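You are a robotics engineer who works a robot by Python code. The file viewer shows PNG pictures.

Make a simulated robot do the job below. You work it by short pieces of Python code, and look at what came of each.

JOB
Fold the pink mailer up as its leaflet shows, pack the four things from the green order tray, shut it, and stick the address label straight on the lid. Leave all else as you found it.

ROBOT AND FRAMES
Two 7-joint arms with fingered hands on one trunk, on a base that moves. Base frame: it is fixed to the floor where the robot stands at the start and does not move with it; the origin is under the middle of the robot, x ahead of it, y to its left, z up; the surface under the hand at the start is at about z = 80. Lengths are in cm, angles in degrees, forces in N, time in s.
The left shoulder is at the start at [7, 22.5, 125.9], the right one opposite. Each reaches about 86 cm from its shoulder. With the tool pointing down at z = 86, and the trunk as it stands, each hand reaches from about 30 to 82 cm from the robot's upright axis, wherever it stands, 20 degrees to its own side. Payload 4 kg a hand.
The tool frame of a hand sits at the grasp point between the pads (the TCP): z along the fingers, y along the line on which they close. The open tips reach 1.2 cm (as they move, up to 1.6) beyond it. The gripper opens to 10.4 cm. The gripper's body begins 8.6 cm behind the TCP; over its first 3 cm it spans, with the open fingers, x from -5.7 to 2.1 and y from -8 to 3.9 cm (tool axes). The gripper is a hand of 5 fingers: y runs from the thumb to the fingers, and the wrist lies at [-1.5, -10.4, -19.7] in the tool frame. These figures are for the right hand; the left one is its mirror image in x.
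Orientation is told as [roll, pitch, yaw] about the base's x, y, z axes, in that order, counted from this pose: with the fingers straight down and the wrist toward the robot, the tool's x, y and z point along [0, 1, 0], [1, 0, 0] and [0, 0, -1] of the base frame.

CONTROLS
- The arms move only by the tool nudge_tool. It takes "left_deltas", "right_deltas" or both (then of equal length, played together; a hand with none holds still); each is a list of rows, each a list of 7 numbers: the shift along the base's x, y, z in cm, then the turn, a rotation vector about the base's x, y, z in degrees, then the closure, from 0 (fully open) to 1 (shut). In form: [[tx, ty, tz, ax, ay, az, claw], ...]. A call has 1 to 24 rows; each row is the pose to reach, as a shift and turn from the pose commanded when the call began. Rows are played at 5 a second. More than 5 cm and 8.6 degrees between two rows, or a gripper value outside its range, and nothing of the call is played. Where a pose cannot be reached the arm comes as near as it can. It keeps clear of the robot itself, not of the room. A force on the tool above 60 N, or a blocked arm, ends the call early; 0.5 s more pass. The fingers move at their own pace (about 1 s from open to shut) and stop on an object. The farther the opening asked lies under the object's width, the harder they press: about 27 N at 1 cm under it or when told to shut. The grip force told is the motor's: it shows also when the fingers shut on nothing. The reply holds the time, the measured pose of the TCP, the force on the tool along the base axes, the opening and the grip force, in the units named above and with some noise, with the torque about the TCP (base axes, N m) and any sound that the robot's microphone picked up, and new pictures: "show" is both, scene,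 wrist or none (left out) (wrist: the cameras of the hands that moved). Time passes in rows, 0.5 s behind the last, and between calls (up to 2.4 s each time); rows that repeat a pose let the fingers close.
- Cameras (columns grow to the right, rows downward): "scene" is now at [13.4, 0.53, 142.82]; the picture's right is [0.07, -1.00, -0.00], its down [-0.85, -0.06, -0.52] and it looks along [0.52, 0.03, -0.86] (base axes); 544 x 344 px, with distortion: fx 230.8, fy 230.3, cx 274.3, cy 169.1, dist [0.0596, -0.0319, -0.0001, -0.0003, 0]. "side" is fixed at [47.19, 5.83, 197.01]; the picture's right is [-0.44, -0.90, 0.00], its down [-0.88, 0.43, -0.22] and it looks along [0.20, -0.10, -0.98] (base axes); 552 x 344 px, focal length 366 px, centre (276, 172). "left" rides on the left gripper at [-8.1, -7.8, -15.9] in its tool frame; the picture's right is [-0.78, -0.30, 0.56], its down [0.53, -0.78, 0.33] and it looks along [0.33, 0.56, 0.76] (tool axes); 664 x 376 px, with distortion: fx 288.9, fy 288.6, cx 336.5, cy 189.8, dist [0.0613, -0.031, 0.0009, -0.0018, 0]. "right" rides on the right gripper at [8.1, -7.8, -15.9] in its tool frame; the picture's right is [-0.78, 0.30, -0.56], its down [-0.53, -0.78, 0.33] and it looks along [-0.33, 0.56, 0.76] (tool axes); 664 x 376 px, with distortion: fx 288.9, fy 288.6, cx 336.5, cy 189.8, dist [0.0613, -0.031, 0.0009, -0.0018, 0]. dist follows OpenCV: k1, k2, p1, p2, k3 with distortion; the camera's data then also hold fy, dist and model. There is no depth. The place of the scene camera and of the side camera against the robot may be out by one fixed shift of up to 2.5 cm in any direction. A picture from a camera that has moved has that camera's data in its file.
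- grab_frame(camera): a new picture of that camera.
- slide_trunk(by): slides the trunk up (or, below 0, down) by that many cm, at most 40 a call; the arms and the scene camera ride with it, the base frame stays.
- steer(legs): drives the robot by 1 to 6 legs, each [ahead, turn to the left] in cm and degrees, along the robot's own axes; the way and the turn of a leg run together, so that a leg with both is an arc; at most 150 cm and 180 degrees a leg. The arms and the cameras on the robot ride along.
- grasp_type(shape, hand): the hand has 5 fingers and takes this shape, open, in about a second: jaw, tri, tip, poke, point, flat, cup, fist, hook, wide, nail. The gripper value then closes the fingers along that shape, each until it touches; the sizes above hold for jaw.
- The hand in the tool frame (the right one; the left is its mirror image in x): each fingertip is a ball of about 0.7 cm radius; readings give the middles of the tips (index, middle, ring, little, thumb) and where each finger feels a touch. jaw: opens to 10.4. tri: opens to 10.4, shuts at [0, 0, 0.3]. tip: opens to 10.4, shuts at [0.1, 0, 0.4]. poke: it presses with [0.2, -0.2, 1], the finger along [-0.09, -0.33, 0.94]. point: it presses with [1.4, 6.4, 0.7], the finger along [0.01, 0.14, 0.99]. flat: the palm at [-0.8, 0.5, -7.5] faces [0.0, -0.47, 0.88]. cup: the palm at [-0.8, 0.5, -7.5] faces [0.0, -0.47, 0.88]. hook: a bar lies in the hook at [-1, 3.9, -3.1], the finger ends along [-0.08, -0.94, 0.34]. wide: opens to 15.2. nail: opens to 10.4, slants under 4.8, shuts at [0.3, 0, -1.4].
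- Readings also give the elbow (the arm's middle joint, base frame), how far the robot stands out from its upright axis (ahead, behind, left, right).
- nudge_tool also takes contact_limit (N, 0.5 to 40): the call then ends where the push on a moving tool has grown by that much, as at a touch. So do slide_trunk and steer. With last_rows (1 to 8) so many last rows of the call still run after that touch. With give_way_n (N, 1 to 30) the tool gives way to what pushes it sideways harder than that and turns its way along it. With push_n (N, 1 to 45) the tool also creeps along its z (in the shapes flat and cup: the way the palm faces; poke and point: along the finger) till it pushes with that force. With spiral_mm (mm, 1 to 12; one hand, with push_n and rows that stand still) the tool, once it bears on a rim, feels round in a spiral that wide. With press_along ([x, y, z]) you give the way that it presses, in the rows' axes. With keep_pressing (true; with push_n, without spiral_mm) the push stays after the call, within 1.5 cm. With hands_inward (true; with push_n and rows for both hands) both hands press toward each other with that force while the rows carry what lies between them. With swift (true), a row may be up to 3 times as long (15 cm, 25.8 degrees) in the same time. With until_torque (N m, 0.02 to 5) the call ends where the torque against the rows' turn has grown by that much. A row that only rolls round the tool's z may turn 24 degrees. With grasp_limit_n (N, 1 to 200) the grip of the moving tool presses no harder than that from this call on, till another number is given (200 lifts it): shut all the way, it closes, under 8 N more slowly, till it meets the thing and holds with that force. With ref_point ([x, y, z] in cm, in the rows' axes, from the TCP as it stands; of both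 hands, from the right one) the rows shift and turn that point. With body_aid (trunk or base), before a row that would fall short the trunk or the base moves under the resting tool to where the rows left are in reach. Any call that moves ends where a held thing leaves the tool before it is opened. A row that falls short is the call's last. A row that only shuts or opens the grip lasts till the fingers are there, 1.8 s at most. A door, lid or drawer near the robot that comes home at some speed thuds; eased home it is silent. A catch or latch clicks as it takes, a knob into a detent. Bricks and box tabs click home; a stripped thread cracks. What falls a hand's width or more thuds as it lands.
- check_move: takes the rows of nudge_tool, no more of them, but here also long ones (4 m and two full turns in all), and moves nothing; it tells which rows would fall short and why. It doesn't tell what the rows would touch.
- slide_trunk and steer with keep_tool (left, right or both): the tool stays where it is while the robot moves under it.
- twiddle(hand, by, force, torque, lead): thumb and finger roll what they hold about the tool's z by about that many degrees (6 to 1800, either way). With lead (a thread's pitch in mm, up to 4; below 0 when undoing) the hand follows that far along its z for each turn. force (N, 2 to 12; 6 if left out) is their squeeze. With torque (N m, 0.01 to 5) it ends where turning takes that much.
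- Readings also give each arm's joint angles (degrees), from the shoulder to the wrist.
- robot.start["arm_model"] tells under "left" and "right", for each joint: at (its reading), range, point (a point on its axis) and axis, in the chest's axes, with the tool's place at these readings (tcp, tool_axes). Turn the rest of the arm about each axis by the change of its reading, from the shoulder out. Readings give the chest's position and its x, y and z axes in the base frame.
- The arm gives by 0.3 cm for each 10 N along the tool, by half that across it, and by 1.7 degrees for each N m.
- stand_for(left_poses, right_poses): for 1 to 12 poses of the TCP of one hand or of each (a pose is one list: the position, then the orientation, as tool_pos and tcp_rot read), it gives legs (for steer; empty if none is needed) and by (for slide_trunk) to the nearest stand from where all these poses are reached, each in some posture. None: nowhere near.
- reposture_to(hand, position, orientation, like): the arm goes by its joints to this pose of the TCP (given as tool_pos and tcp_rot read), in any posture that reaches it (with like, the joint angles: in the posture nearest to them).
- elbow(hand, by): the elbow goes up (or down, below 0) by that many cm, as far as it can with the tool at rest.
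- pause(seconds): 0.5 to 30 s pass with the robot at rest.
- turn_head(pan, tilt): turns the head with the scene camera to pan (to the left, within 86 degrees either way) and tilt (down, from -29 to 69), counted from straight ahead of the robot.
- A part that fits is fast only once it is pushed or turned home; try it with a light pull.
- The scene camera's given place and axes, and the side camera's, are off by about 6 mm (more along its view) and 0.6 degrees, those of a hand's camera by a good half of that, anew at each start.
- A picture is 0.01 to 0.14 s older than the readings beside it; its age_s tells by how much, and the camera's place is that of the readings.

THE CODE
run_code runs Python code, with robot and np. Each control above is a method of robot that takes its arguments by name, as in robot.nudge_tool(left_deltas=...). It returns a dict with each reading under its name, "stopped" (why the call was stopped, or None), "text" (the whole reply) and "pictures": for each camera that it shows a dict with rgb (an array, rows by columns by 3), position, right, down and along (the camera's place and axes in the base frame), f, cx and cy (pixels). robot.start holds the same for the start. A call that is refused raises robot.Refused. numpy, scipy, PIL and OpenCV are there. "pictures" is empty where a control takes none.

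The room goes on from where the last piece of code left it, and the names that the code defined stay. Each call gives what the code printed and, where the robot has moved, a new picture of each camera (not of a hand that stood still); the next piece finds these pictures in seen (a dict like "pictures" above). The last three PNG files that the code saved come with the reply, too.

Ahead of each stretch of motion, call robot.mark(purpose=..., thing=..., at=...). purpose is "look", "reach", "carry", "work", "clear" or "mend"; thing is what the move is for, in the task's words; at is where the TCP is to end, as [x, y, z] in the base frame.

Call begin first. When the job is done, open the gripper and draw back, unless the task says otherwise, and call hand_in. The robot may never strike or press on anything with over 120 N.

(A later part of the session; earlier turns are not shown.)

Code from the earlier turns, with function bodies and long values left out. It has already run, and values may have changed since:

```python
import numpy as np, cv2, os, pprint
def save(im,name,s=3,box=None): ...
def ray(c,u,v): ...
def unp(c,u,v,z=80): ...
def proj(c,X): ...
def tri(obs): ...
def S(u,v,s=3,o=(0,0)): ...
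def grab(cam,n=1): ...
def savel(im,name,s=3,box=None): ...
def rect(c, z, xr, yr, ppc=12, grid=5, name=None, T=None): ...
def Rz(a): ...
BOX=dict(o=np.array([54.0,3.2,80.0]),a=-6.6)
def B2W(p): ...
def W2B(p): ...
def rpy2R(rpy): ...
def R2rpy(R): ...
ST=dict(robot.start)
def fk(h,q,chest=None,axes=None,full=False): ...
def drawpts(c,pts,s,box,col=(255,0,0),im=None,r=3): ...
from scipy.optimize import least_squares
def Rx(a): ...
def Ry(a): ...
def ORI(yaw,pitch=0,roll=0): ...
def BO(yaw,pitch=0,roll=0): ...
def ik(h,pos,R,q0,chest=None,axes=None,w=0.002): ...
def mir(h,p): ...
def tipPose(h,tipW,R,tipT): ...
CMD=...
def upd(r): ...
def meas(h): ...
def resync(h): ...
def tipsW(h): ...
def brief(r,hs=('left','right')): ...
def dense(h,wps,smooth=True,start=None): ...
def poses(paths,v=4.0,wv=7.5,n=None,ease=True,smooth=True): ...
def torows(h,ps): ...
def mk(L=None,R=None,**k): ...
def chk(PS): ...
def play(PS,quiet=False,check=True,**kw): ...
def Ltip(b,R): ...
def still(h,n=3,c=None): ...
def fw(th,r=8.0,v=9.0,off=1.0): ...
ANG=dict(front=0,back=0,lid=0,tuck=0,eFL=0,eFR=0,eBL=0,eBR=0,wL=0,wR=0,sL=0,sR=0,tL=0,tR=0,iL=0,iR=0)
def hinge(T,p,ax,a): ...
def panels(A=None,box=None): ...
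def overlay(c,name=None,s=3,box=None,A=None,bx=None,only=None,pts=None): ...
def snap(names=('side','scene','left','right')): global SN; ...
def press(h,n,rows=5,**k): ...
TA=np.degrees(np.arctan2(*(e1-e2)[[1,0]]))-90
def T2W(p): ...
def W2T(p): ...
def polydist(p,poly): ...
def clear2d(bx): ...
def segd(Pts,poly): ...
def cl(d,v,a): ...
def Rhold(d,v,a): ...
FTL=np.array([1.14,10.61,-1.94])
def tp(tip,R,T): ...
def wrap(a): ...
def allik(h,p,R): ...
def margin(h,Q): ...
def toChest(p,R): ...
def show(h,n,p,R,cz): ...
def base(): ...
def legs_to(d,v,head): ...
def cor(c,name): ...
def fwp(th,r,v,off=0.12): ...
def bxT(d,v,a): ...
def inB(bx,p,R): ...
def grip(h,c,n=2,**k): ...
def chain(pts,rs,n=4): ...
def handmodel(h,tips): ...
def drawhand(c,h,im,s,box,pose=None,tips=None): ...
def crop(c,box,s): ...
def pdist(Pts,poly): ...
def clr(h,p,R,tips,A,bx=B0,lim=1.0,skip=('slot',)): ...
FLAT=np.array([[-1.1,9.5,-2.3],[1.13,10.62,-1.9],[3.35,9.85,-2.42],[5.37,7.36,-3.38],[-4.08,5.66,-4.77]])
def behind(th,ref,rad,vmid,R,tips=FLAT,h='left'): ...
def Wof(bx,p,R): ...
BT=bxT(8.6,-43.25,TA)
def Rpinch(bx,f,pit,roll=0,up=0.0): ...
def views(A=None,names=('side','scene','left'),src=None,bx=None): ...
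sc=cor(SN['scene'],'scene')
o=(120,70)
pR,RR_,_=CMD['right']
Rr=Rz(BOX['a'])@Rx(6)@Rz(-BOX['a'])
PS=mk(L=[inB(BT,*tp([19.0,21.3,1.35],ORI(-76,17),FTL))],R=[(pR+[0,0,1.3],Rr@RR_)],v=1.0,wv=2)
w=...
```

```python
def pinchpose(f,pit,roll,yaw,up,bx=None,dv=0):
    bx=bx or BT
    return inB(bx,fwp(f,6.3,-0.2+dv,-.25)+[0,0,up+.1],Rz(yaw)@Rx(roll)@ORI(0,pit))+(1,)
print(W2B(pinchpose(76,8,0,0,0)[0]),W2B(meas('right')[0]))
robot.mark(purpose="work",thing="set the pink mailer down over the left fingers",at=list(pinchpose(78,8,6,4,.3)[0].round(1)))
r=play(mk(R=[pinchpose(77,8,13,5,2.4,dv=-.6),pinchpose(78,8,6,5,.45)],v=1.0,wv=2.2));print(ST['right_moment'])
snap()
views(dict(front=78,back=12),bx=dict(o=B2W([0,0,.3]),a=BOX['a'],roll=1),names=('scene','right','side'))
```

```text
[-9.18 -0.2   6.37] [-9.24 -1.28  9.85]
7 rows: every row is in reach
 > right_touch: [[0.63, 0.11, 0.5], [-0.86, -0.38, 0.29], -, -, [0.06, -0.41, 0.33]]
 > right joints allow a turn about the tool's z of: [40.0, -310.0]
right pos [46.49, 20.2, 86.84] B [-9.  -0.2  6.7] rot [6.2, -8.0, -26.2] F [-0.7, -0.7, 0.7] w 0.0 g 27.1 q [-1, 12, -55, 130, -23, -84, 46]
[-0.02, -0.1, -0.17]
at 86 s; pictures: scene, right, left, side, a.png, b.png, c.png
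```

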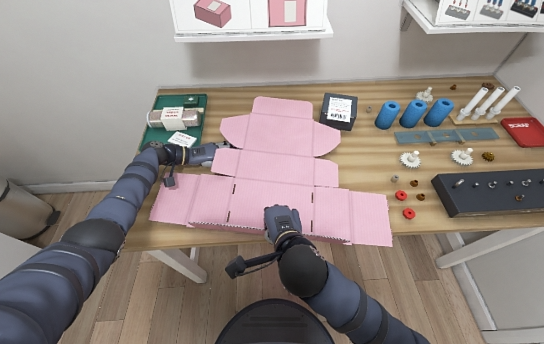

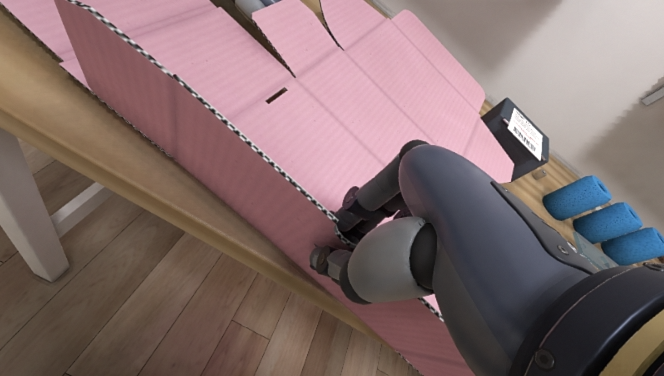

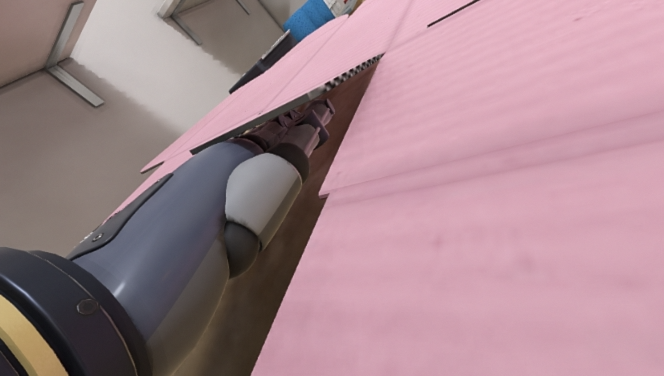

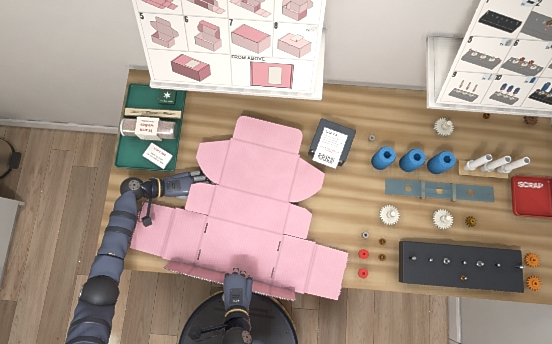

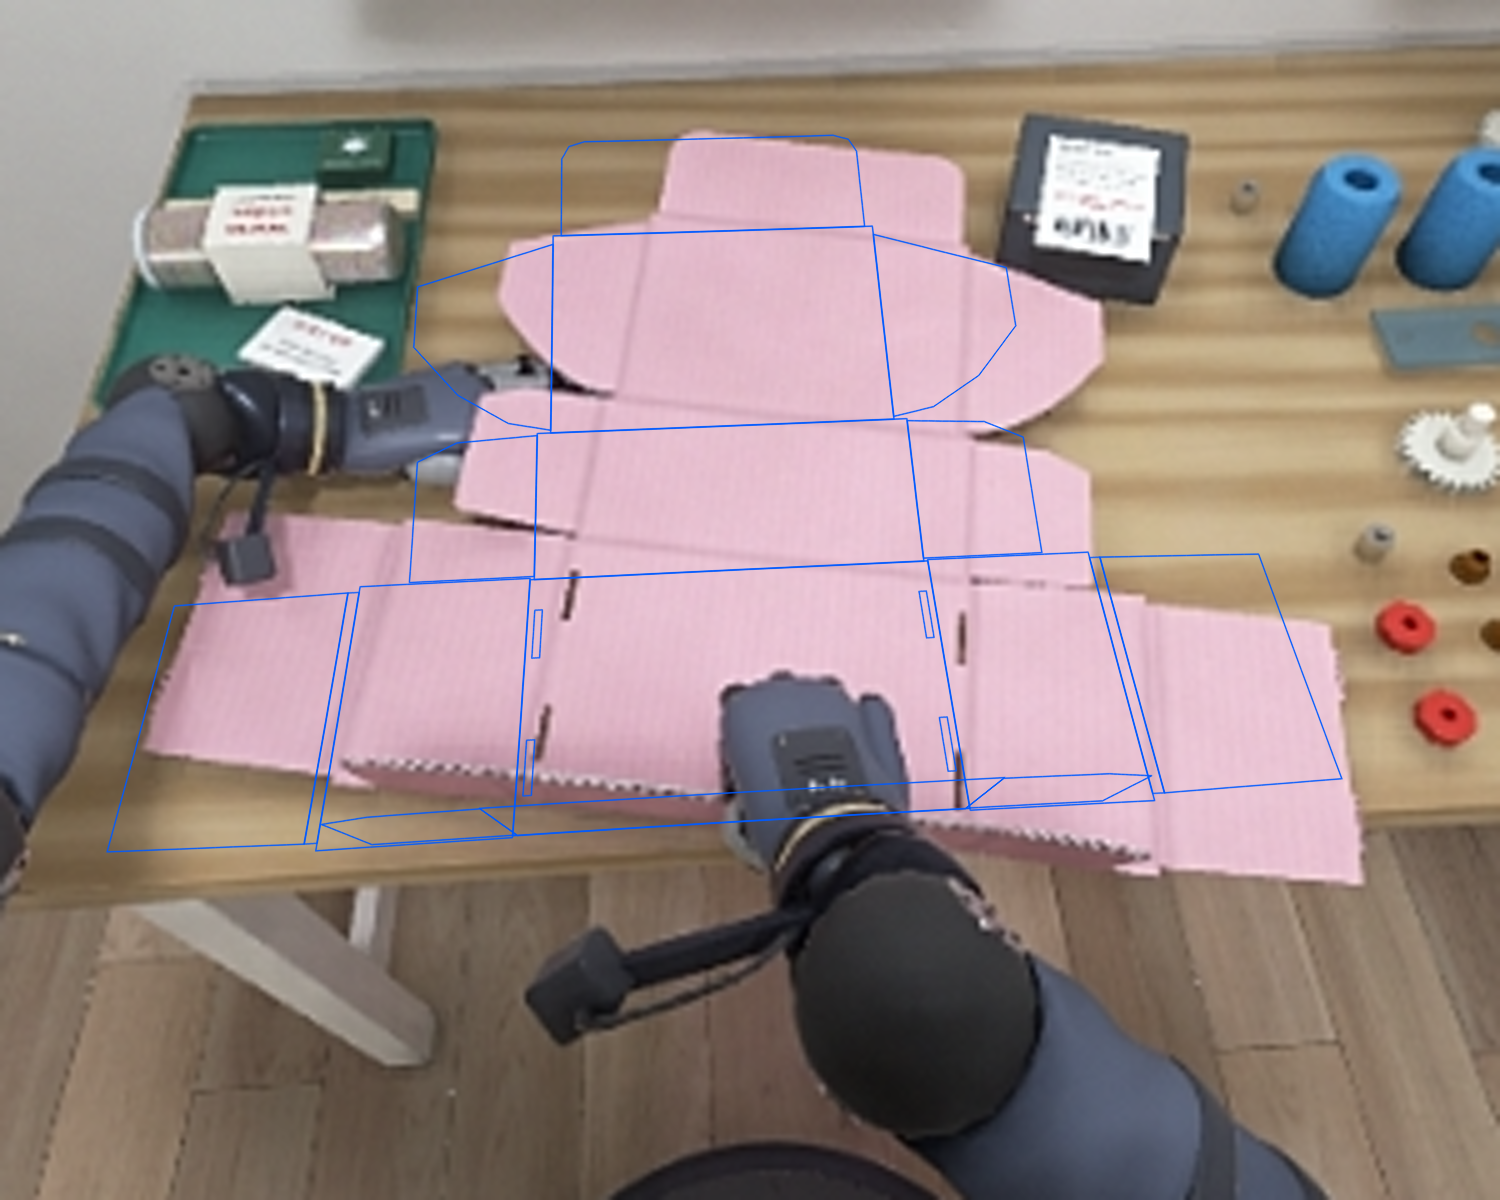

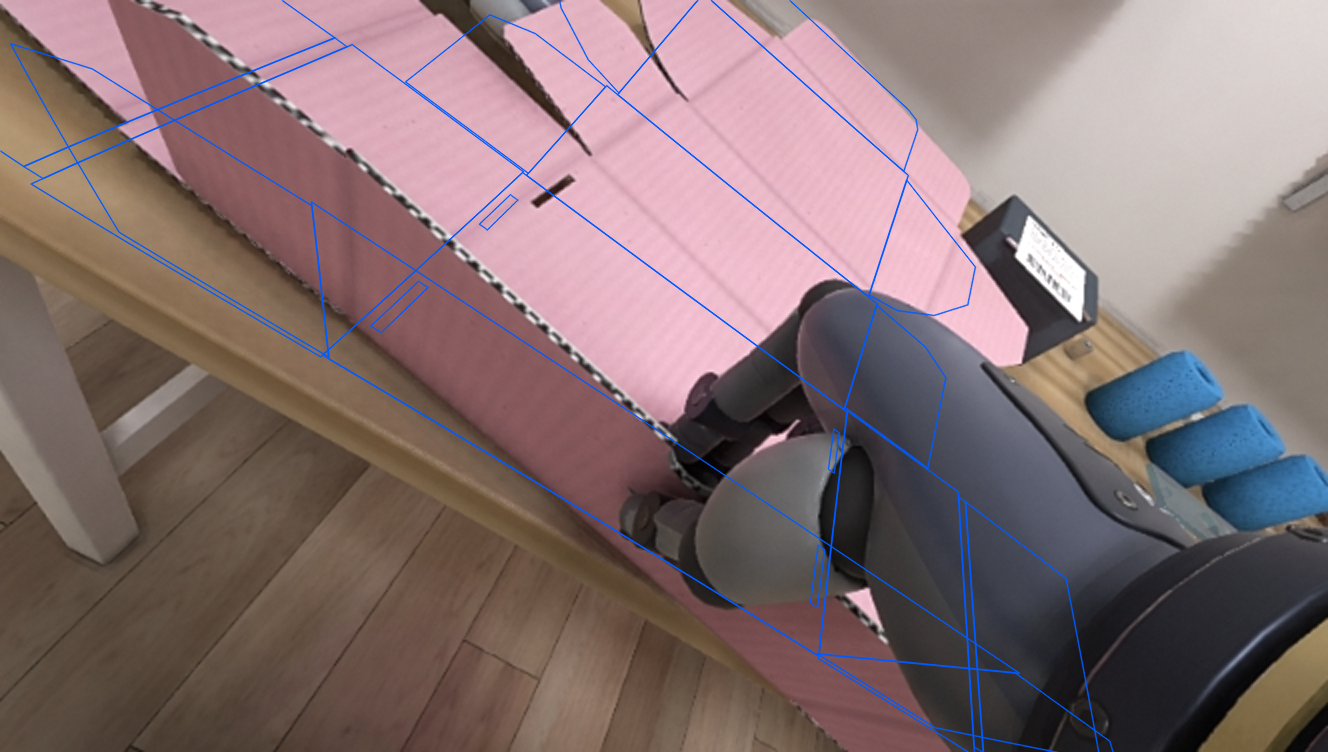

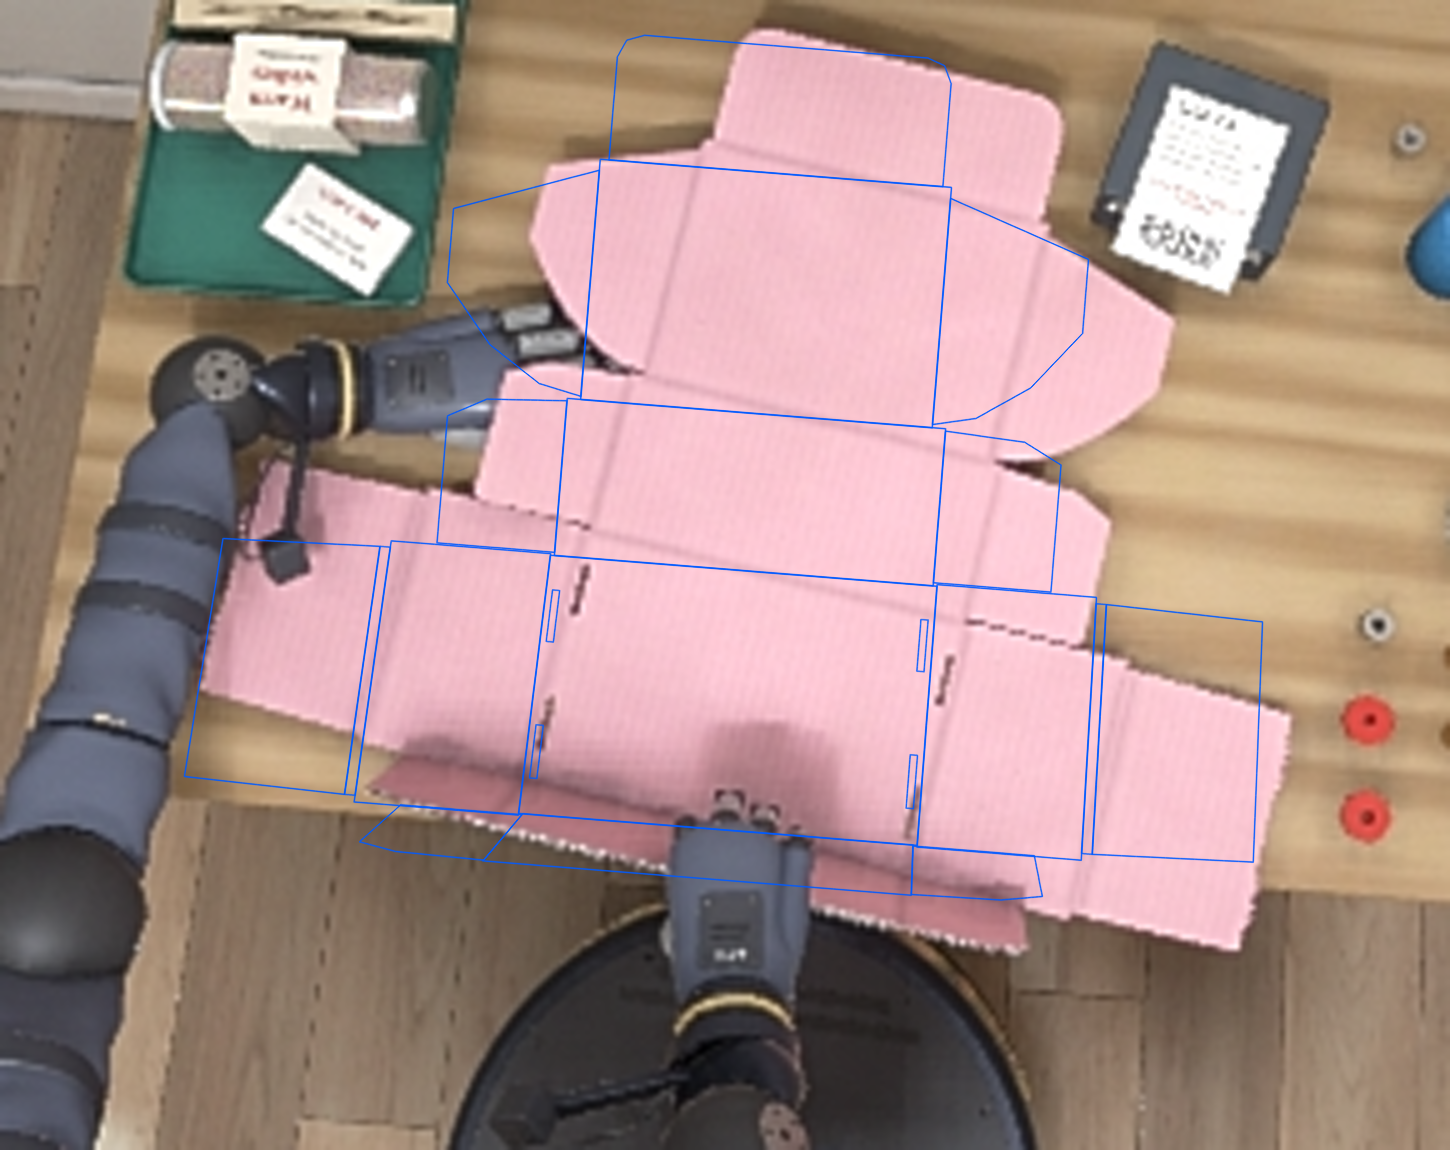

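```python
BT2=bxT(9.2,-46.0,TA)
robot.mark(purpose="mend",thing="pink mailer, square again",at=list(pinchpose(78,8,6,2,.5,BT2)[0].round(1)))
r=play(mk(R=[pinchpose(78,8,6,4,.9,bxT(8.8,-44.2,TA)),pinchpose(78,8,5,2,.6,BT2)],v=0.9,wv=2.2));print(ST['right_moment'])
snap()
def fitbox(obs,free,bx=None,A=None,verbose=True):
    "obs: (cam,panel,vertex or 'c',u,v); free: names among x,y,z,a,roll,pit and hinge names"
    bx=dict(bx or BOX);bx['o']=np.array(bx['o'],float);A={**ANG,**(A or {})}
    def un(x):
        b=dict(bx);b['o']=bx['o'].copy();a=dict(A)
        for n,val in zip(free,x):
            if n in 'xyz': b['o']['xyz'.index(n)]+=val
            elif n in('a','roll','pit'): b[n]=b.get(n,0)+val
            else: a[n]+=val
        return b,a
    def f(x):
        b,a=un(x);Pn=panels(a,b);res=[]
        for cam,pn,i,u,v in obs:
            c=cor(SN[cam],cam);X=Pn[pn].mean(0) if i=='c' else Pn[pn][i]
            res+=list((proj(c,X)[0]-[u,v])*((X-c['position'])@c['along'])/c['f'])
        return np.r_[res,1e-3*x]
    s=least_squares(f,np.zeros(len(free)),loss='soft_l1',f_scale=.3);b,a=un(s.x)
    if verbose: print('T',W2T(b['o']),'yaw-TA',round(b['a']-TA,1),{k:round(b[k],1) for k in('roll','pit') if k in b},{k:round(a[k],1) for k in free if k in a},'res',np.round(np.linalg.norm(s.fun[:2*len(obs)].reshape(-1,2),axis=1),1))
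    return b,a
views(dict(front=78,back=5),bx=dict(o=BT2['o']+[0,0,.9],a=TA,roll=1,pit=-6),names=('scene','right','side'))
```

```text
5 rows: every row is in reach
 > right_touch: [[0.63, -0.05, 0.43], [-0.97, -0.16, 0.32], [-2.75, -0.42, -0.08], -, [0.01, -0.39, 0.22]]
 > right joints allow a turn about the tool's z of: [40.0, -310.0]
right pos [45.74, 17.51, 86.94] B [-8.3 -2.9  6.8] rot [5.0, -8.1, -29.1] F [-0.4, 1.1, 0.2] w 0.0 g 26.5 q [-2, 14, -52, 132, -22, -85, 46]
[0.03, -0.04, -0.02]
at 88 s; pictures: scene, right, side, a.png, b.png, c.png
```

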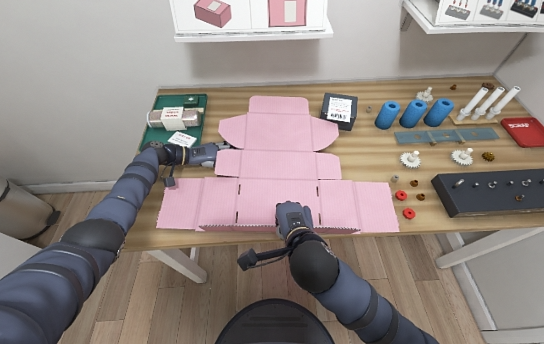

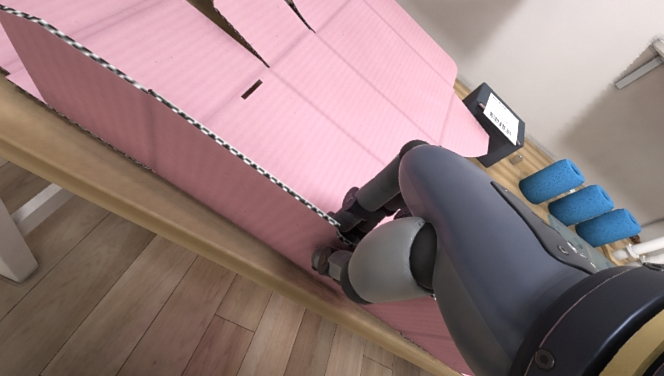

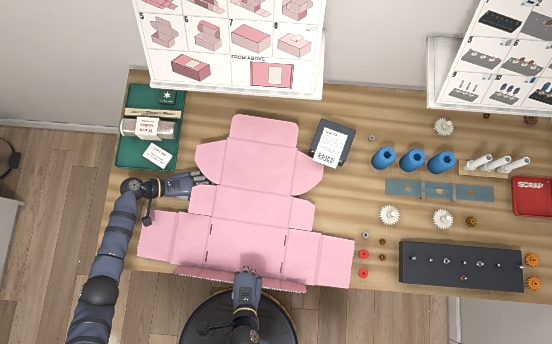

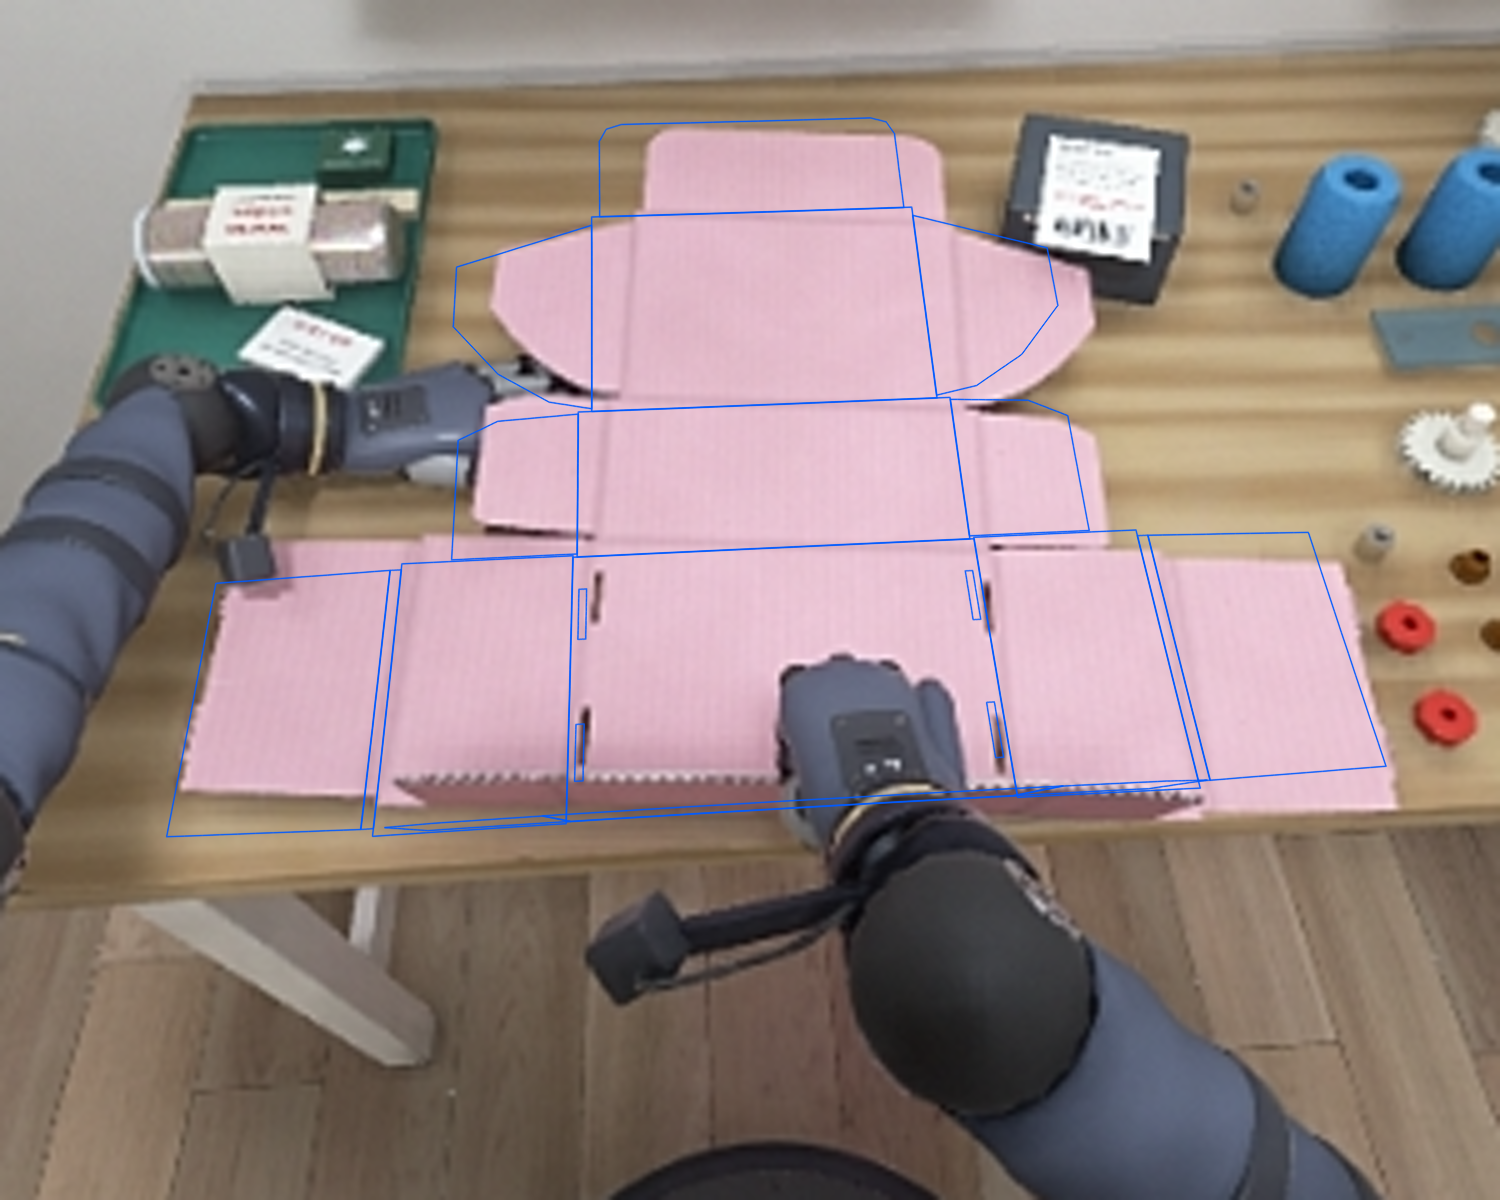

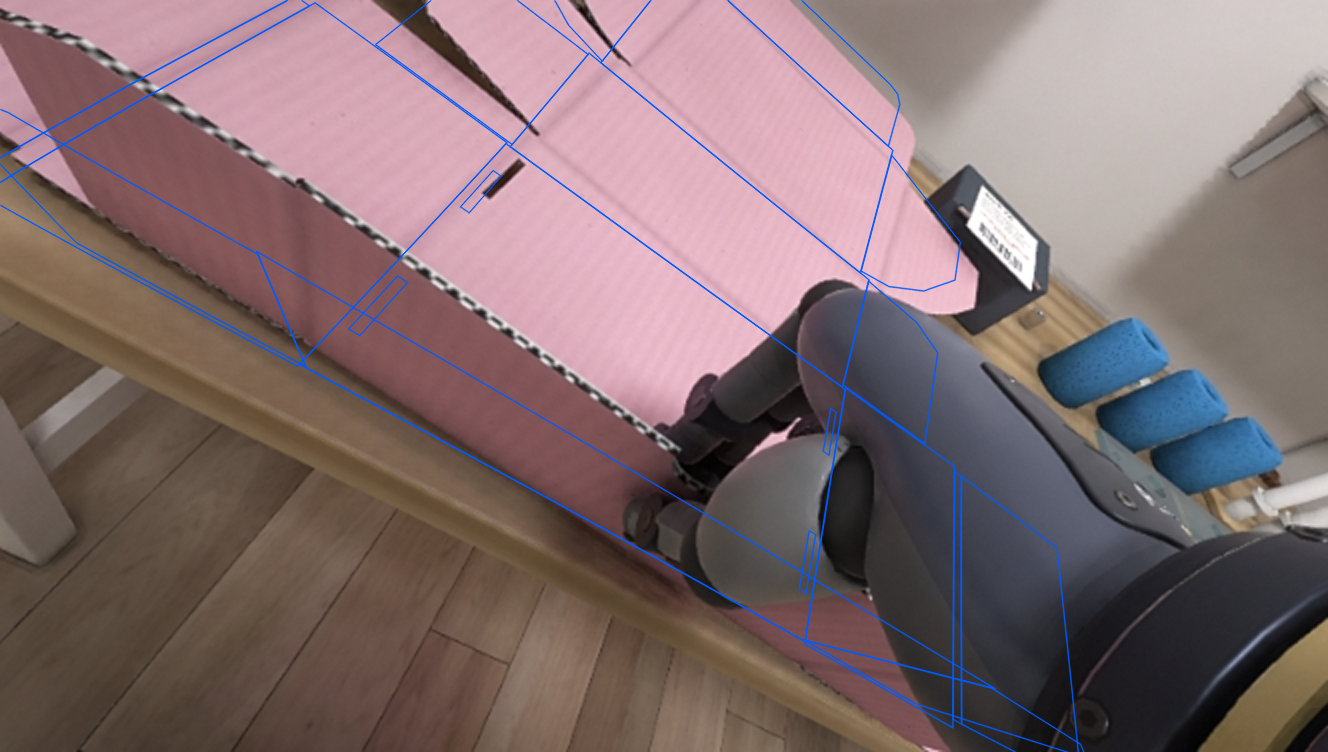

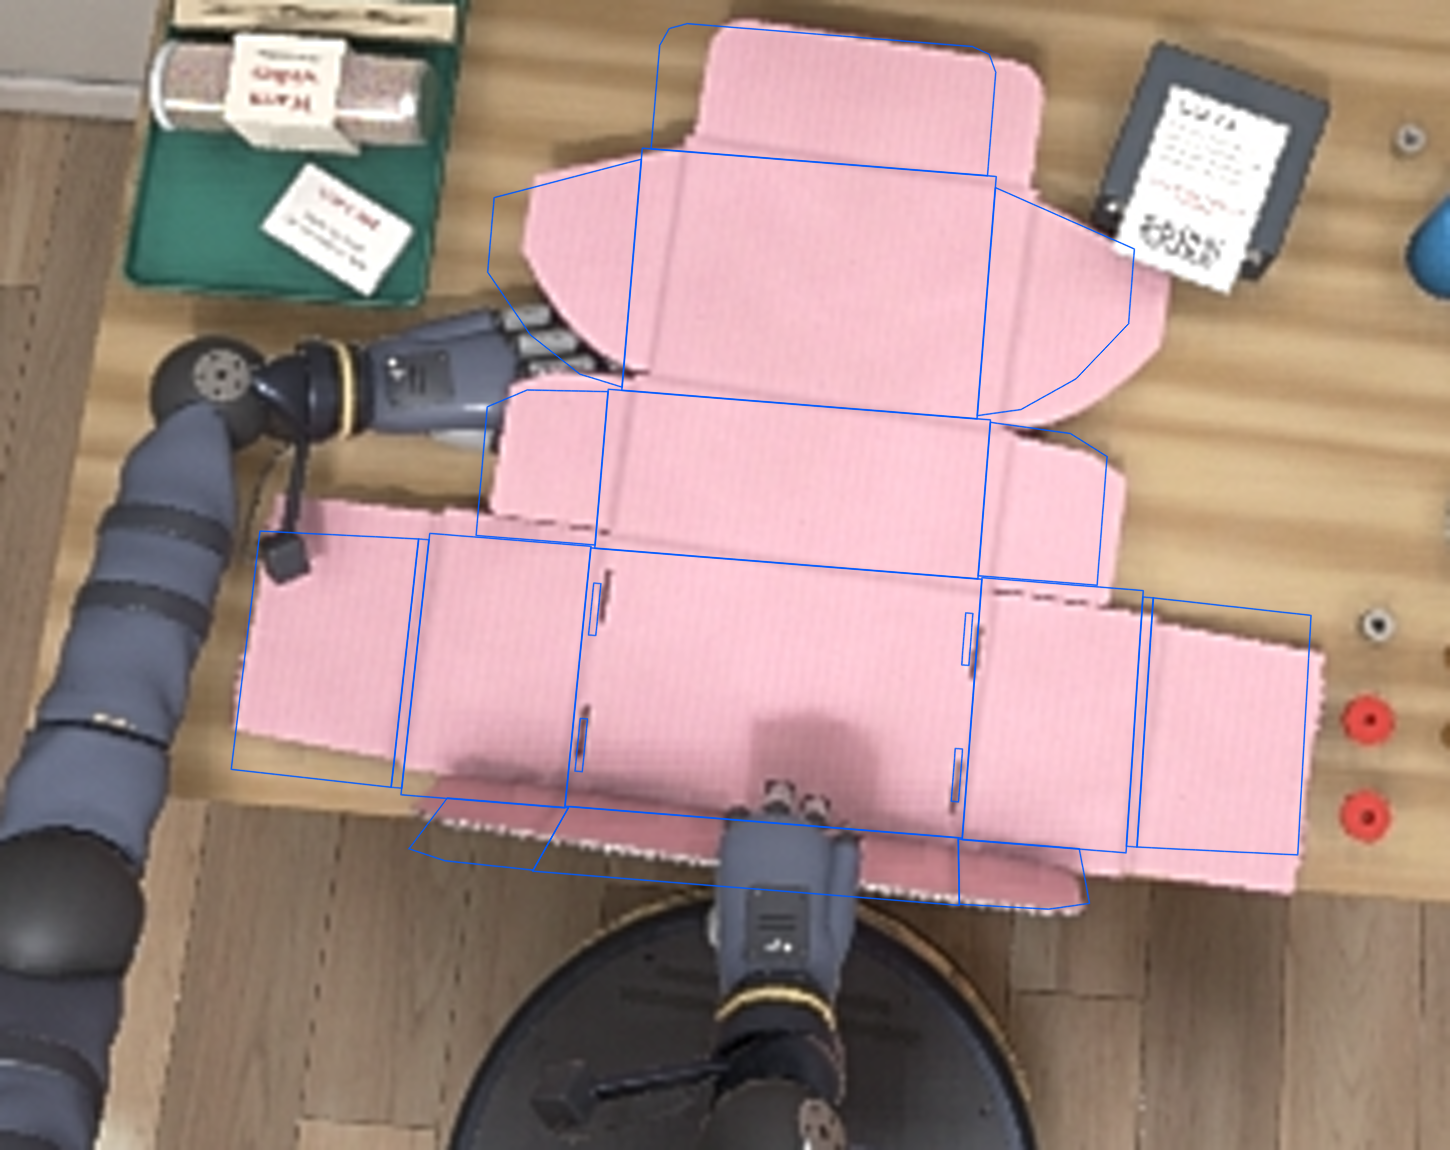

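```python
BT=bxT(9.0,-42.5,TA)
pL,RL,_=CMD['left']
robot.mark(purpose="carry",thing="pink mailer, clear of the label",at=list(pinchpose(78,8,4,1,.4).__getitem__(0).round(1)))
r=play(mk(L=[(pL+Rz(TA)@[0,5.2,0],)],R=[pinchpose(78,8,4,1,.55)],v=1.2))
robot.mark(purpose="work",thing="hold the pink mailer down by its front wall",at=list(pinchpose(78,8,4,1,0)[0].round(1)))
press('right',11,5);print(ST['right_moment'])
BOX.update(BT)
snap()
views(dict(front=80,back=8),bx=dict(o=BT['o']+[0,0,.8],a=TA,roll=0,pit=-6),names=('scene','right','side'))
```

```text
6 rows: every row is in reach
 > left_touch: [[-1.23, 5.15, -7.29], -, -, -, -]
 > right_touch: [[0.59, -0.01, 0.51], [-0.98, -0.25, 0.41], [-2.69, -0.29, -0.01], [-4.22, -0.63, -1.27], [0.03, -0.37, 0.36]]
 > left joints allow a turn about the tool's z of: [10.0, -220.0]
 > right joints allow a turn about the tool's z of: [30.0, -300.0]
left pos [79.65, 23.34, 76.44] B [18.  19.3 -3.7] rot [0.1, -25.1, -107.3] F [0.2, 0.3, -1.5] w 0.0 g 0.1 q [40, 22, -19, 32, 96, -75, -104]
right pos [47.25, 20.75, 86.97] B [-8.6  0.7  6.8] rot [4.0, -8.2, -29.9] F [-0.6, -0.4, -0.2] w 0.0 g 26.5 q [0, 8, -56, 127, -28, -88, 47]
 > left_mean force: [0.47, -0.34, -1.04]
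 > left_touch: [[-1.22, 4.6, -7.63], -, -, -, -]
 > right_mean force: [-0.61, 1.54, 6.13]
 > right_still pressing with: 11
 > right_touch: [[0.62, -0.17, 0.53], [-1.1, -0.18, 0.33], [-2.73, -0.36, -0.1], -, [0.02, -0.46, 0.26]]
 > right joints allow a turn about the tool's z of: [30.0, -300.0]
right pos [47.42, 20.79, 86.39] B [-8.5  0.8  6.2] rot [4.0, -8.5, -29.8] F [-1.7, 2.8, 10.8] w 0.0 g 27.5 q [-1, 9, -56, 126, -28, -86, 48]
[-0.05, 0.04, 0.04]
at 91 s; pictures: scene, right, left, side, a.png, b.png, c.png
```

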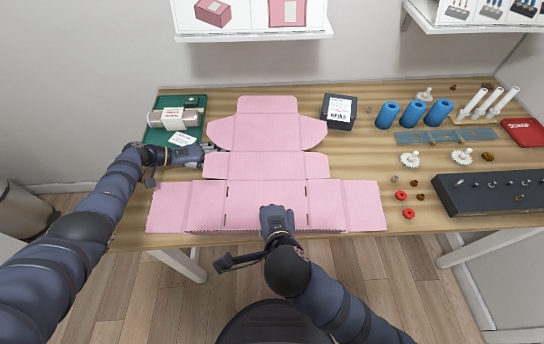

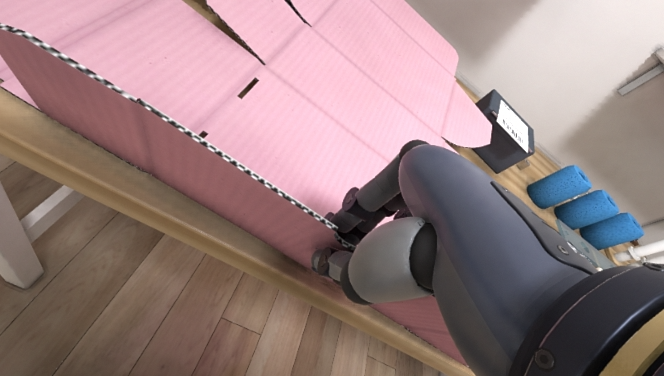

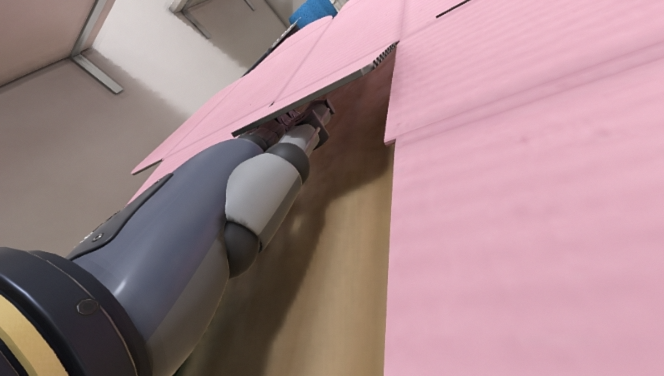

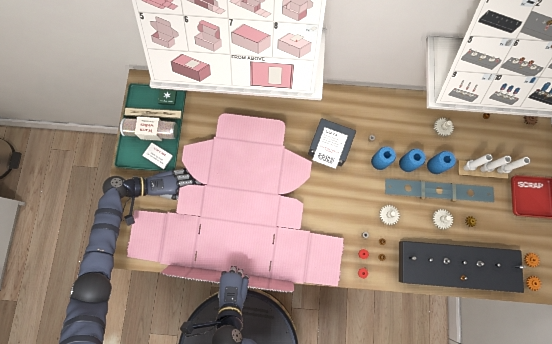

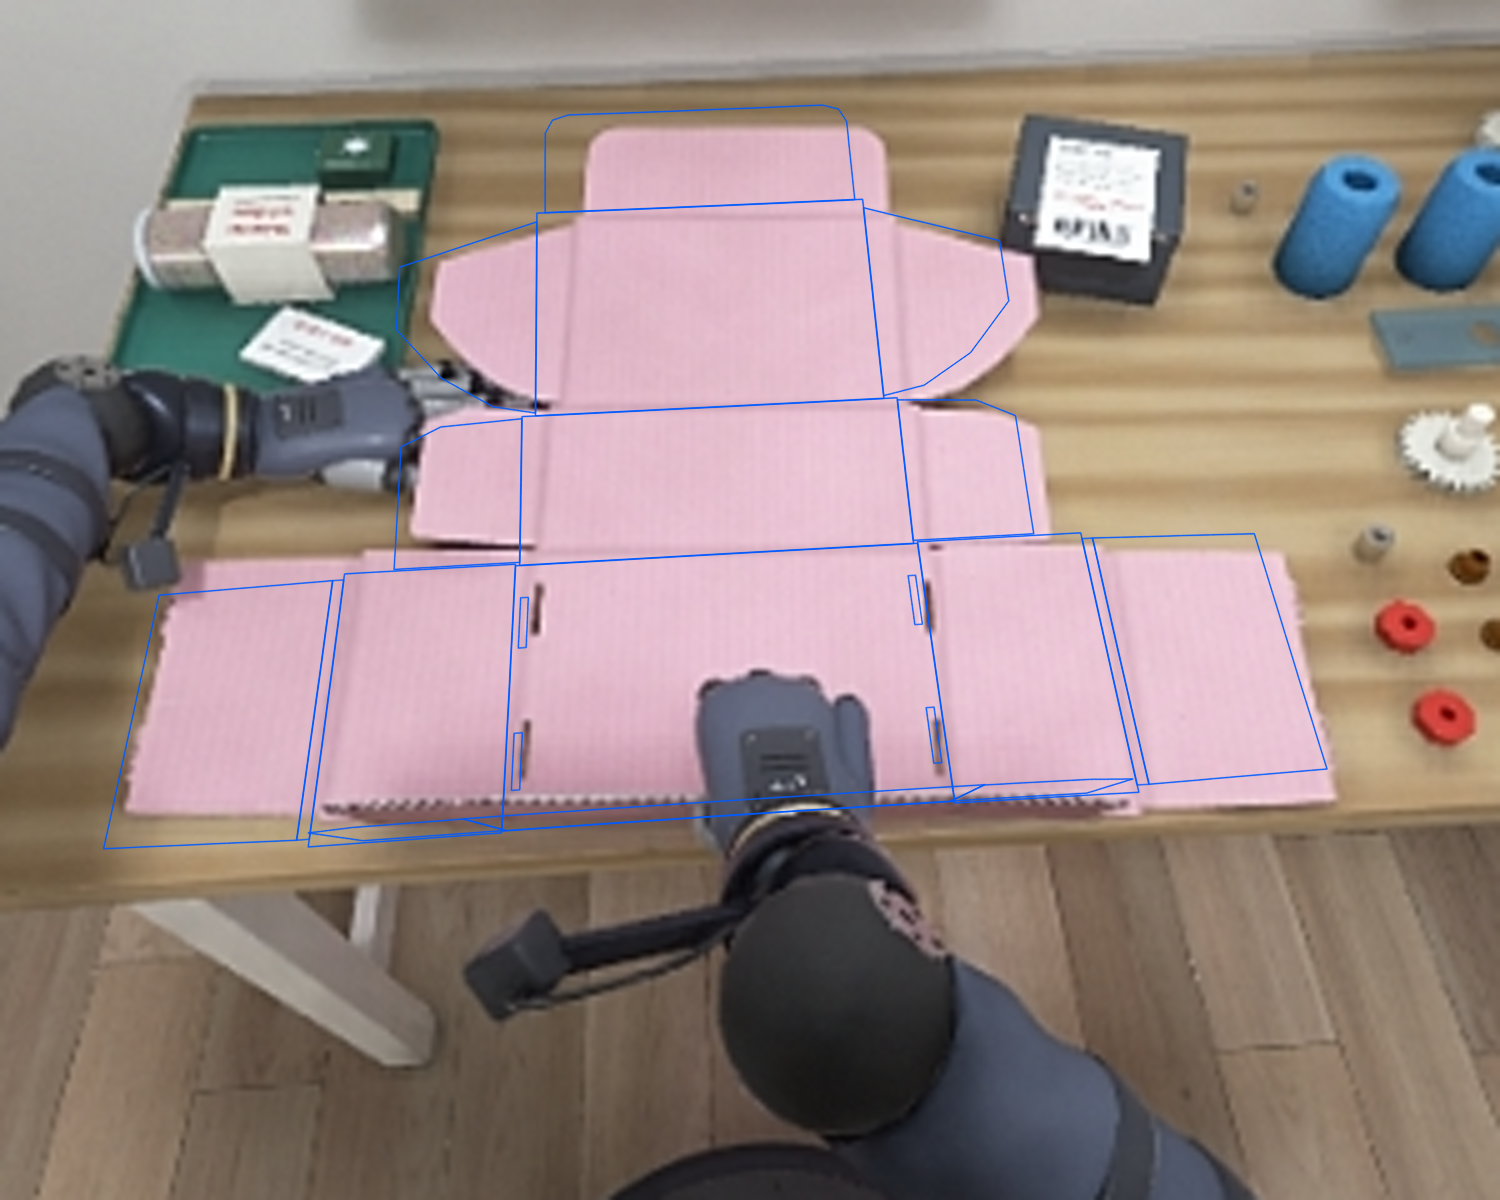

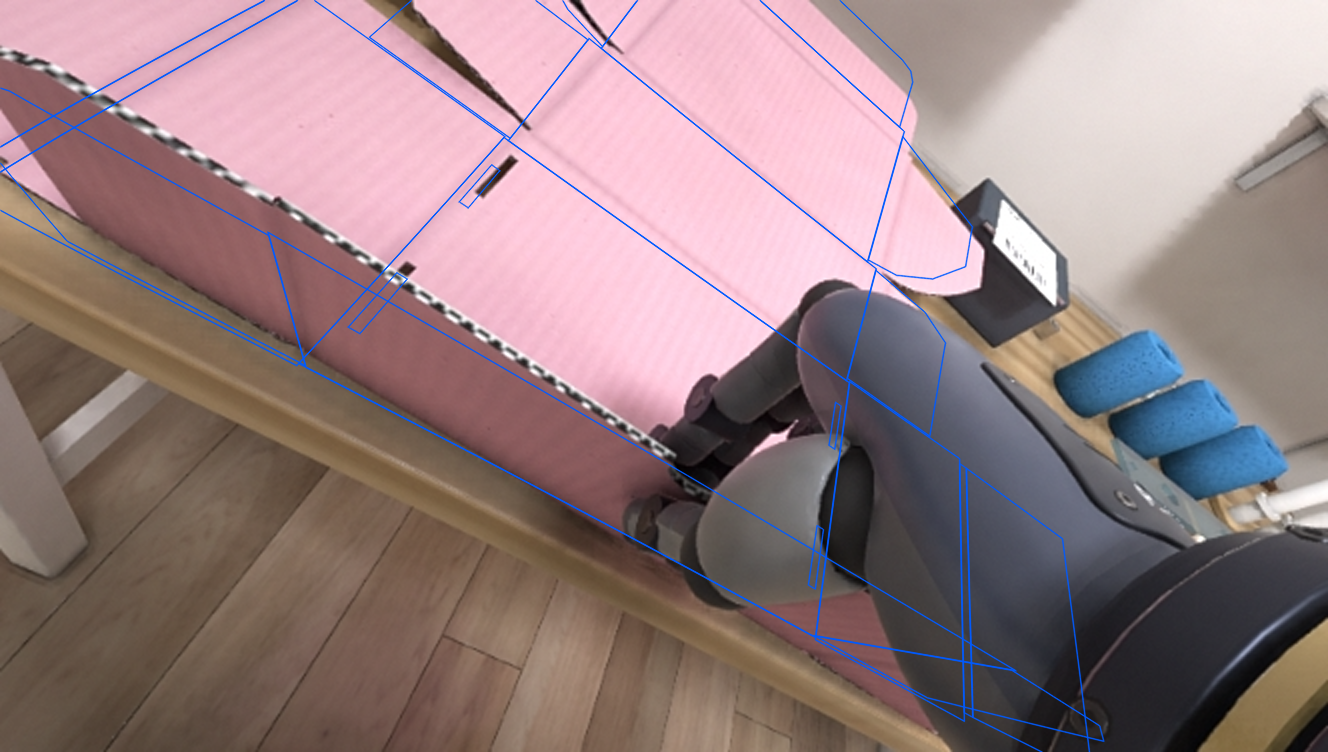

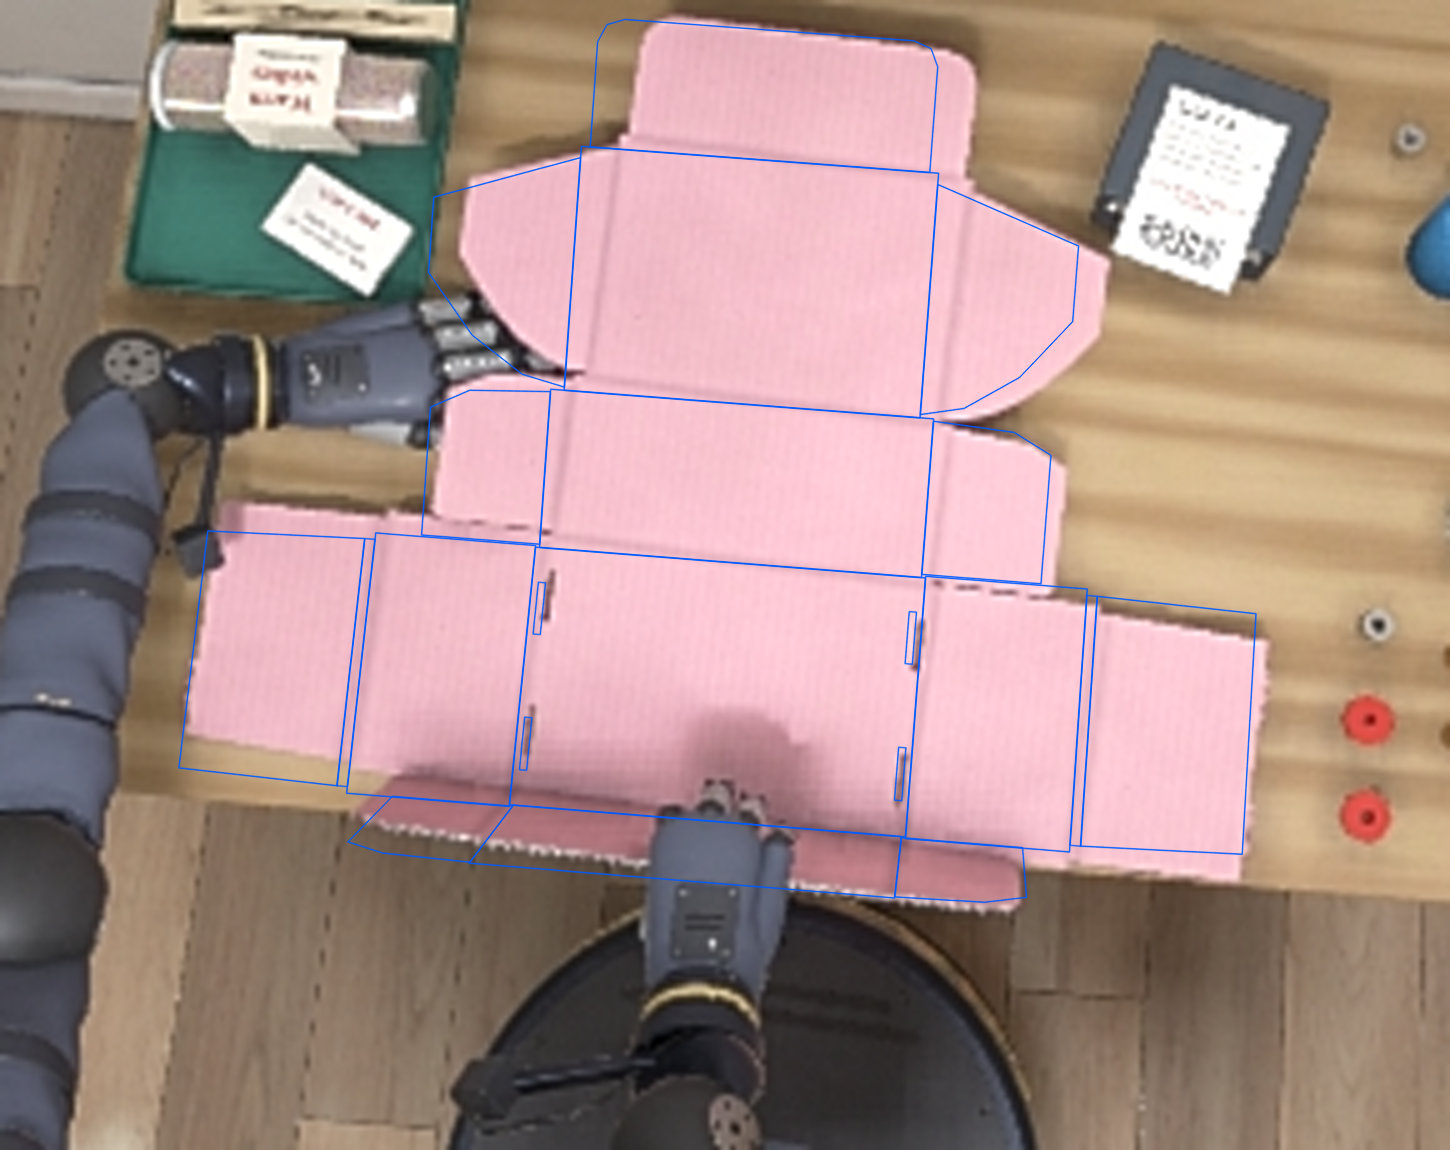

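```python
so=(90,110);co=(120,70)
def sd_(p,i,u,v): return ('side',p,i,*S(u,v,5,so))
def sc_(p,i,u,v): return ('scene',p,i,*S(u,v,5,co))
obs=[sd_('slotLb','c',549,596),sd_('slotLf','c',529,732),sd_('slotRb','c',919,645),sd_('iL',2,225,503),sd_('iL',1,184,735),sd_('iR',2,1268,643),sd_('iR',1,1240,880),sd_('lid',2,621,135),sd_('lid',3,970,180),sd_('wR',4,1110,262),sd_('wL',4,470,181),
 sc_('slotLb','c',537,609),sc_('slotLf','c',525,750),sc_('slotRb','c',928,607),sc_('iL',1,126,812),sc_('iR',2,1283,553),sc_('iR',1,1335,802),sc_('lid',2,577,210),sc_('lid',3,895,212),sc_('wR',4,1031,260),sc_('wL',4,440,262),
 ('right','slotLb','c',*S(497,177,2))]
b,a=fitbox(obs,['x','y','z','a','pit','back','lid'],dict(o=BT['o']+[0,0,.8],a=TA,pit=-6),dict(back=5))
```

```text
T [  9.13 -42.97   0.99] yaw-TA -3.2 {'pit': np.float64(-9.9)} {'back': np.float64(-2.3), 'lid': np.float64(4.8)} res [0.1 0.2 0.2 0.2 0.3 0.1 0.1 0.3 0.4 0.2 0.2 0.1 0.2 0.2 0.3 0.2 0.1 0.3 0.1 0.3 0.3 0.4]
at 91 s; pictures: none, as the robot has not moved
```

```python
BOX.update(bxT(9.15,-42.97,TA-3.2));BOX.pop('pit',None)
plan=[(27,0,10.2,5.6,25,-74),(35,4,8.5,4.6,27,-77),(46,4,8.3,4,27,-82),(60,4,8.3,3.5,25,-88),(80,4,8.3,3.5,21,-91),(100,4,8.3,3.5,15,-92),(120,4,8.3,3.5,8,-92),(139,4,8.3,3.5,4,-92)]
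sw=[(behind(th,ref,rad,vm,ORI(yw,pit))[0],ORI(yw,pit)) for th,ref,rad,vm,pit,yw in plan]
print((sw[0][0]+sw[0][1]@FLAT[1]),W2B(tipsW('left'))[1]);chk(mk(L=[inB(BOX,*x) for x in sw]))
robot.mark(purpose="work",thing="get under the pink mailer's back wall",at=list(inB(BOX,*sw[0])[0].round(1)))
r=play(mk(L=[inB(BOX,sw[0][0]+[0,0,.25],sw[0][1])],v=1.5))
resync('right');g=W2B(CMD['right'][0])
robot.mark(purpose="reach",thing="hold the pink mailer's floor down",at=list(B2W([-4.2,0,1.2]).round(1)))
grip('right',0.78,1)
w=[(B2W(g+[-.6,0,3]),BO(2,8),.78),(B2W([g[0]-.3,g[1],11.8]),BO(0,6),.85),(B2W([-4.6,0,11.6]),BO(0,3),1),(B2W([-4.0,0,7]),BO(0,3),1),(B2W([-4.0,0,2.6]),BO(0,4),1)]
r=play(mk(R=w,v=2.8))
snap();views(dict(front=66,back=0),bx=dict(BOX,o=BOX['o']+[0,0,1.0],pit=-7,roll=2),names=('scene','right'))
```

```text
[21.    5.6   1.96] [19.75 11.75  2.5 ]
9 rows: every row is in reach
6 rows: every row is in reach
 > right_still pressing with: 11
 > right_touch: [[0.63, -0.1, 0.44], [-0.97, -0.18, 0.46], [-2.65, -0.41, -0.12], -, [-0.02, -0.47, 0.33]]
 > left joints allow a turn about the tool's z of: [10.0, -210.0]
left pos [76.84, 17.84, 76.15] B [17.1 13.8 -4. ] rot [0.1, -25.1, -107.3] F [0.3, -0.4, -1.1] w 9.58 g 0.1 q [39, 17, -21, 36, 93, -70, -100]
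 > left_mean force: [0.03, -0.15, -0.9]
 > right_mean force: [-1.31, 0.0, 3.5]
 > right joints allow a turn about the tool's z of: [30.0, -300.0]
right pos [47.44, 20.72, 85.72] B [-9.  -0.   5.6] rot [4.0, -8.0, -29.9] F [-0.2, 0.4, 0.3] w 2.12 g 0.1 q [-1, 9, -56, 126, -28, -85, 48]
9 rows: every row is in reach
 > right_touch: [[0.57, 0.32, 0.08], [-0.98, 0.33, 0.0], [-2.69, 0.29, -0.15], [-4.99, 1.68, -6.43], [-0.03, -0.03, -0.06]]
 > right joints allow a turn about the tool's z of: [20.0, -260.0]
right pos [51.64, 18.24, 83.62] B [-4.1  0.2  3.5] rot [0.1, -3.7, -32.7] F [-7.9, 4.1, 29.2] w 1.16 g 27.1 q [6, 4, -52, 114, -23, -88, 47]
at 96 s; pictures: scene, right, left, side, a.png, b.png
```

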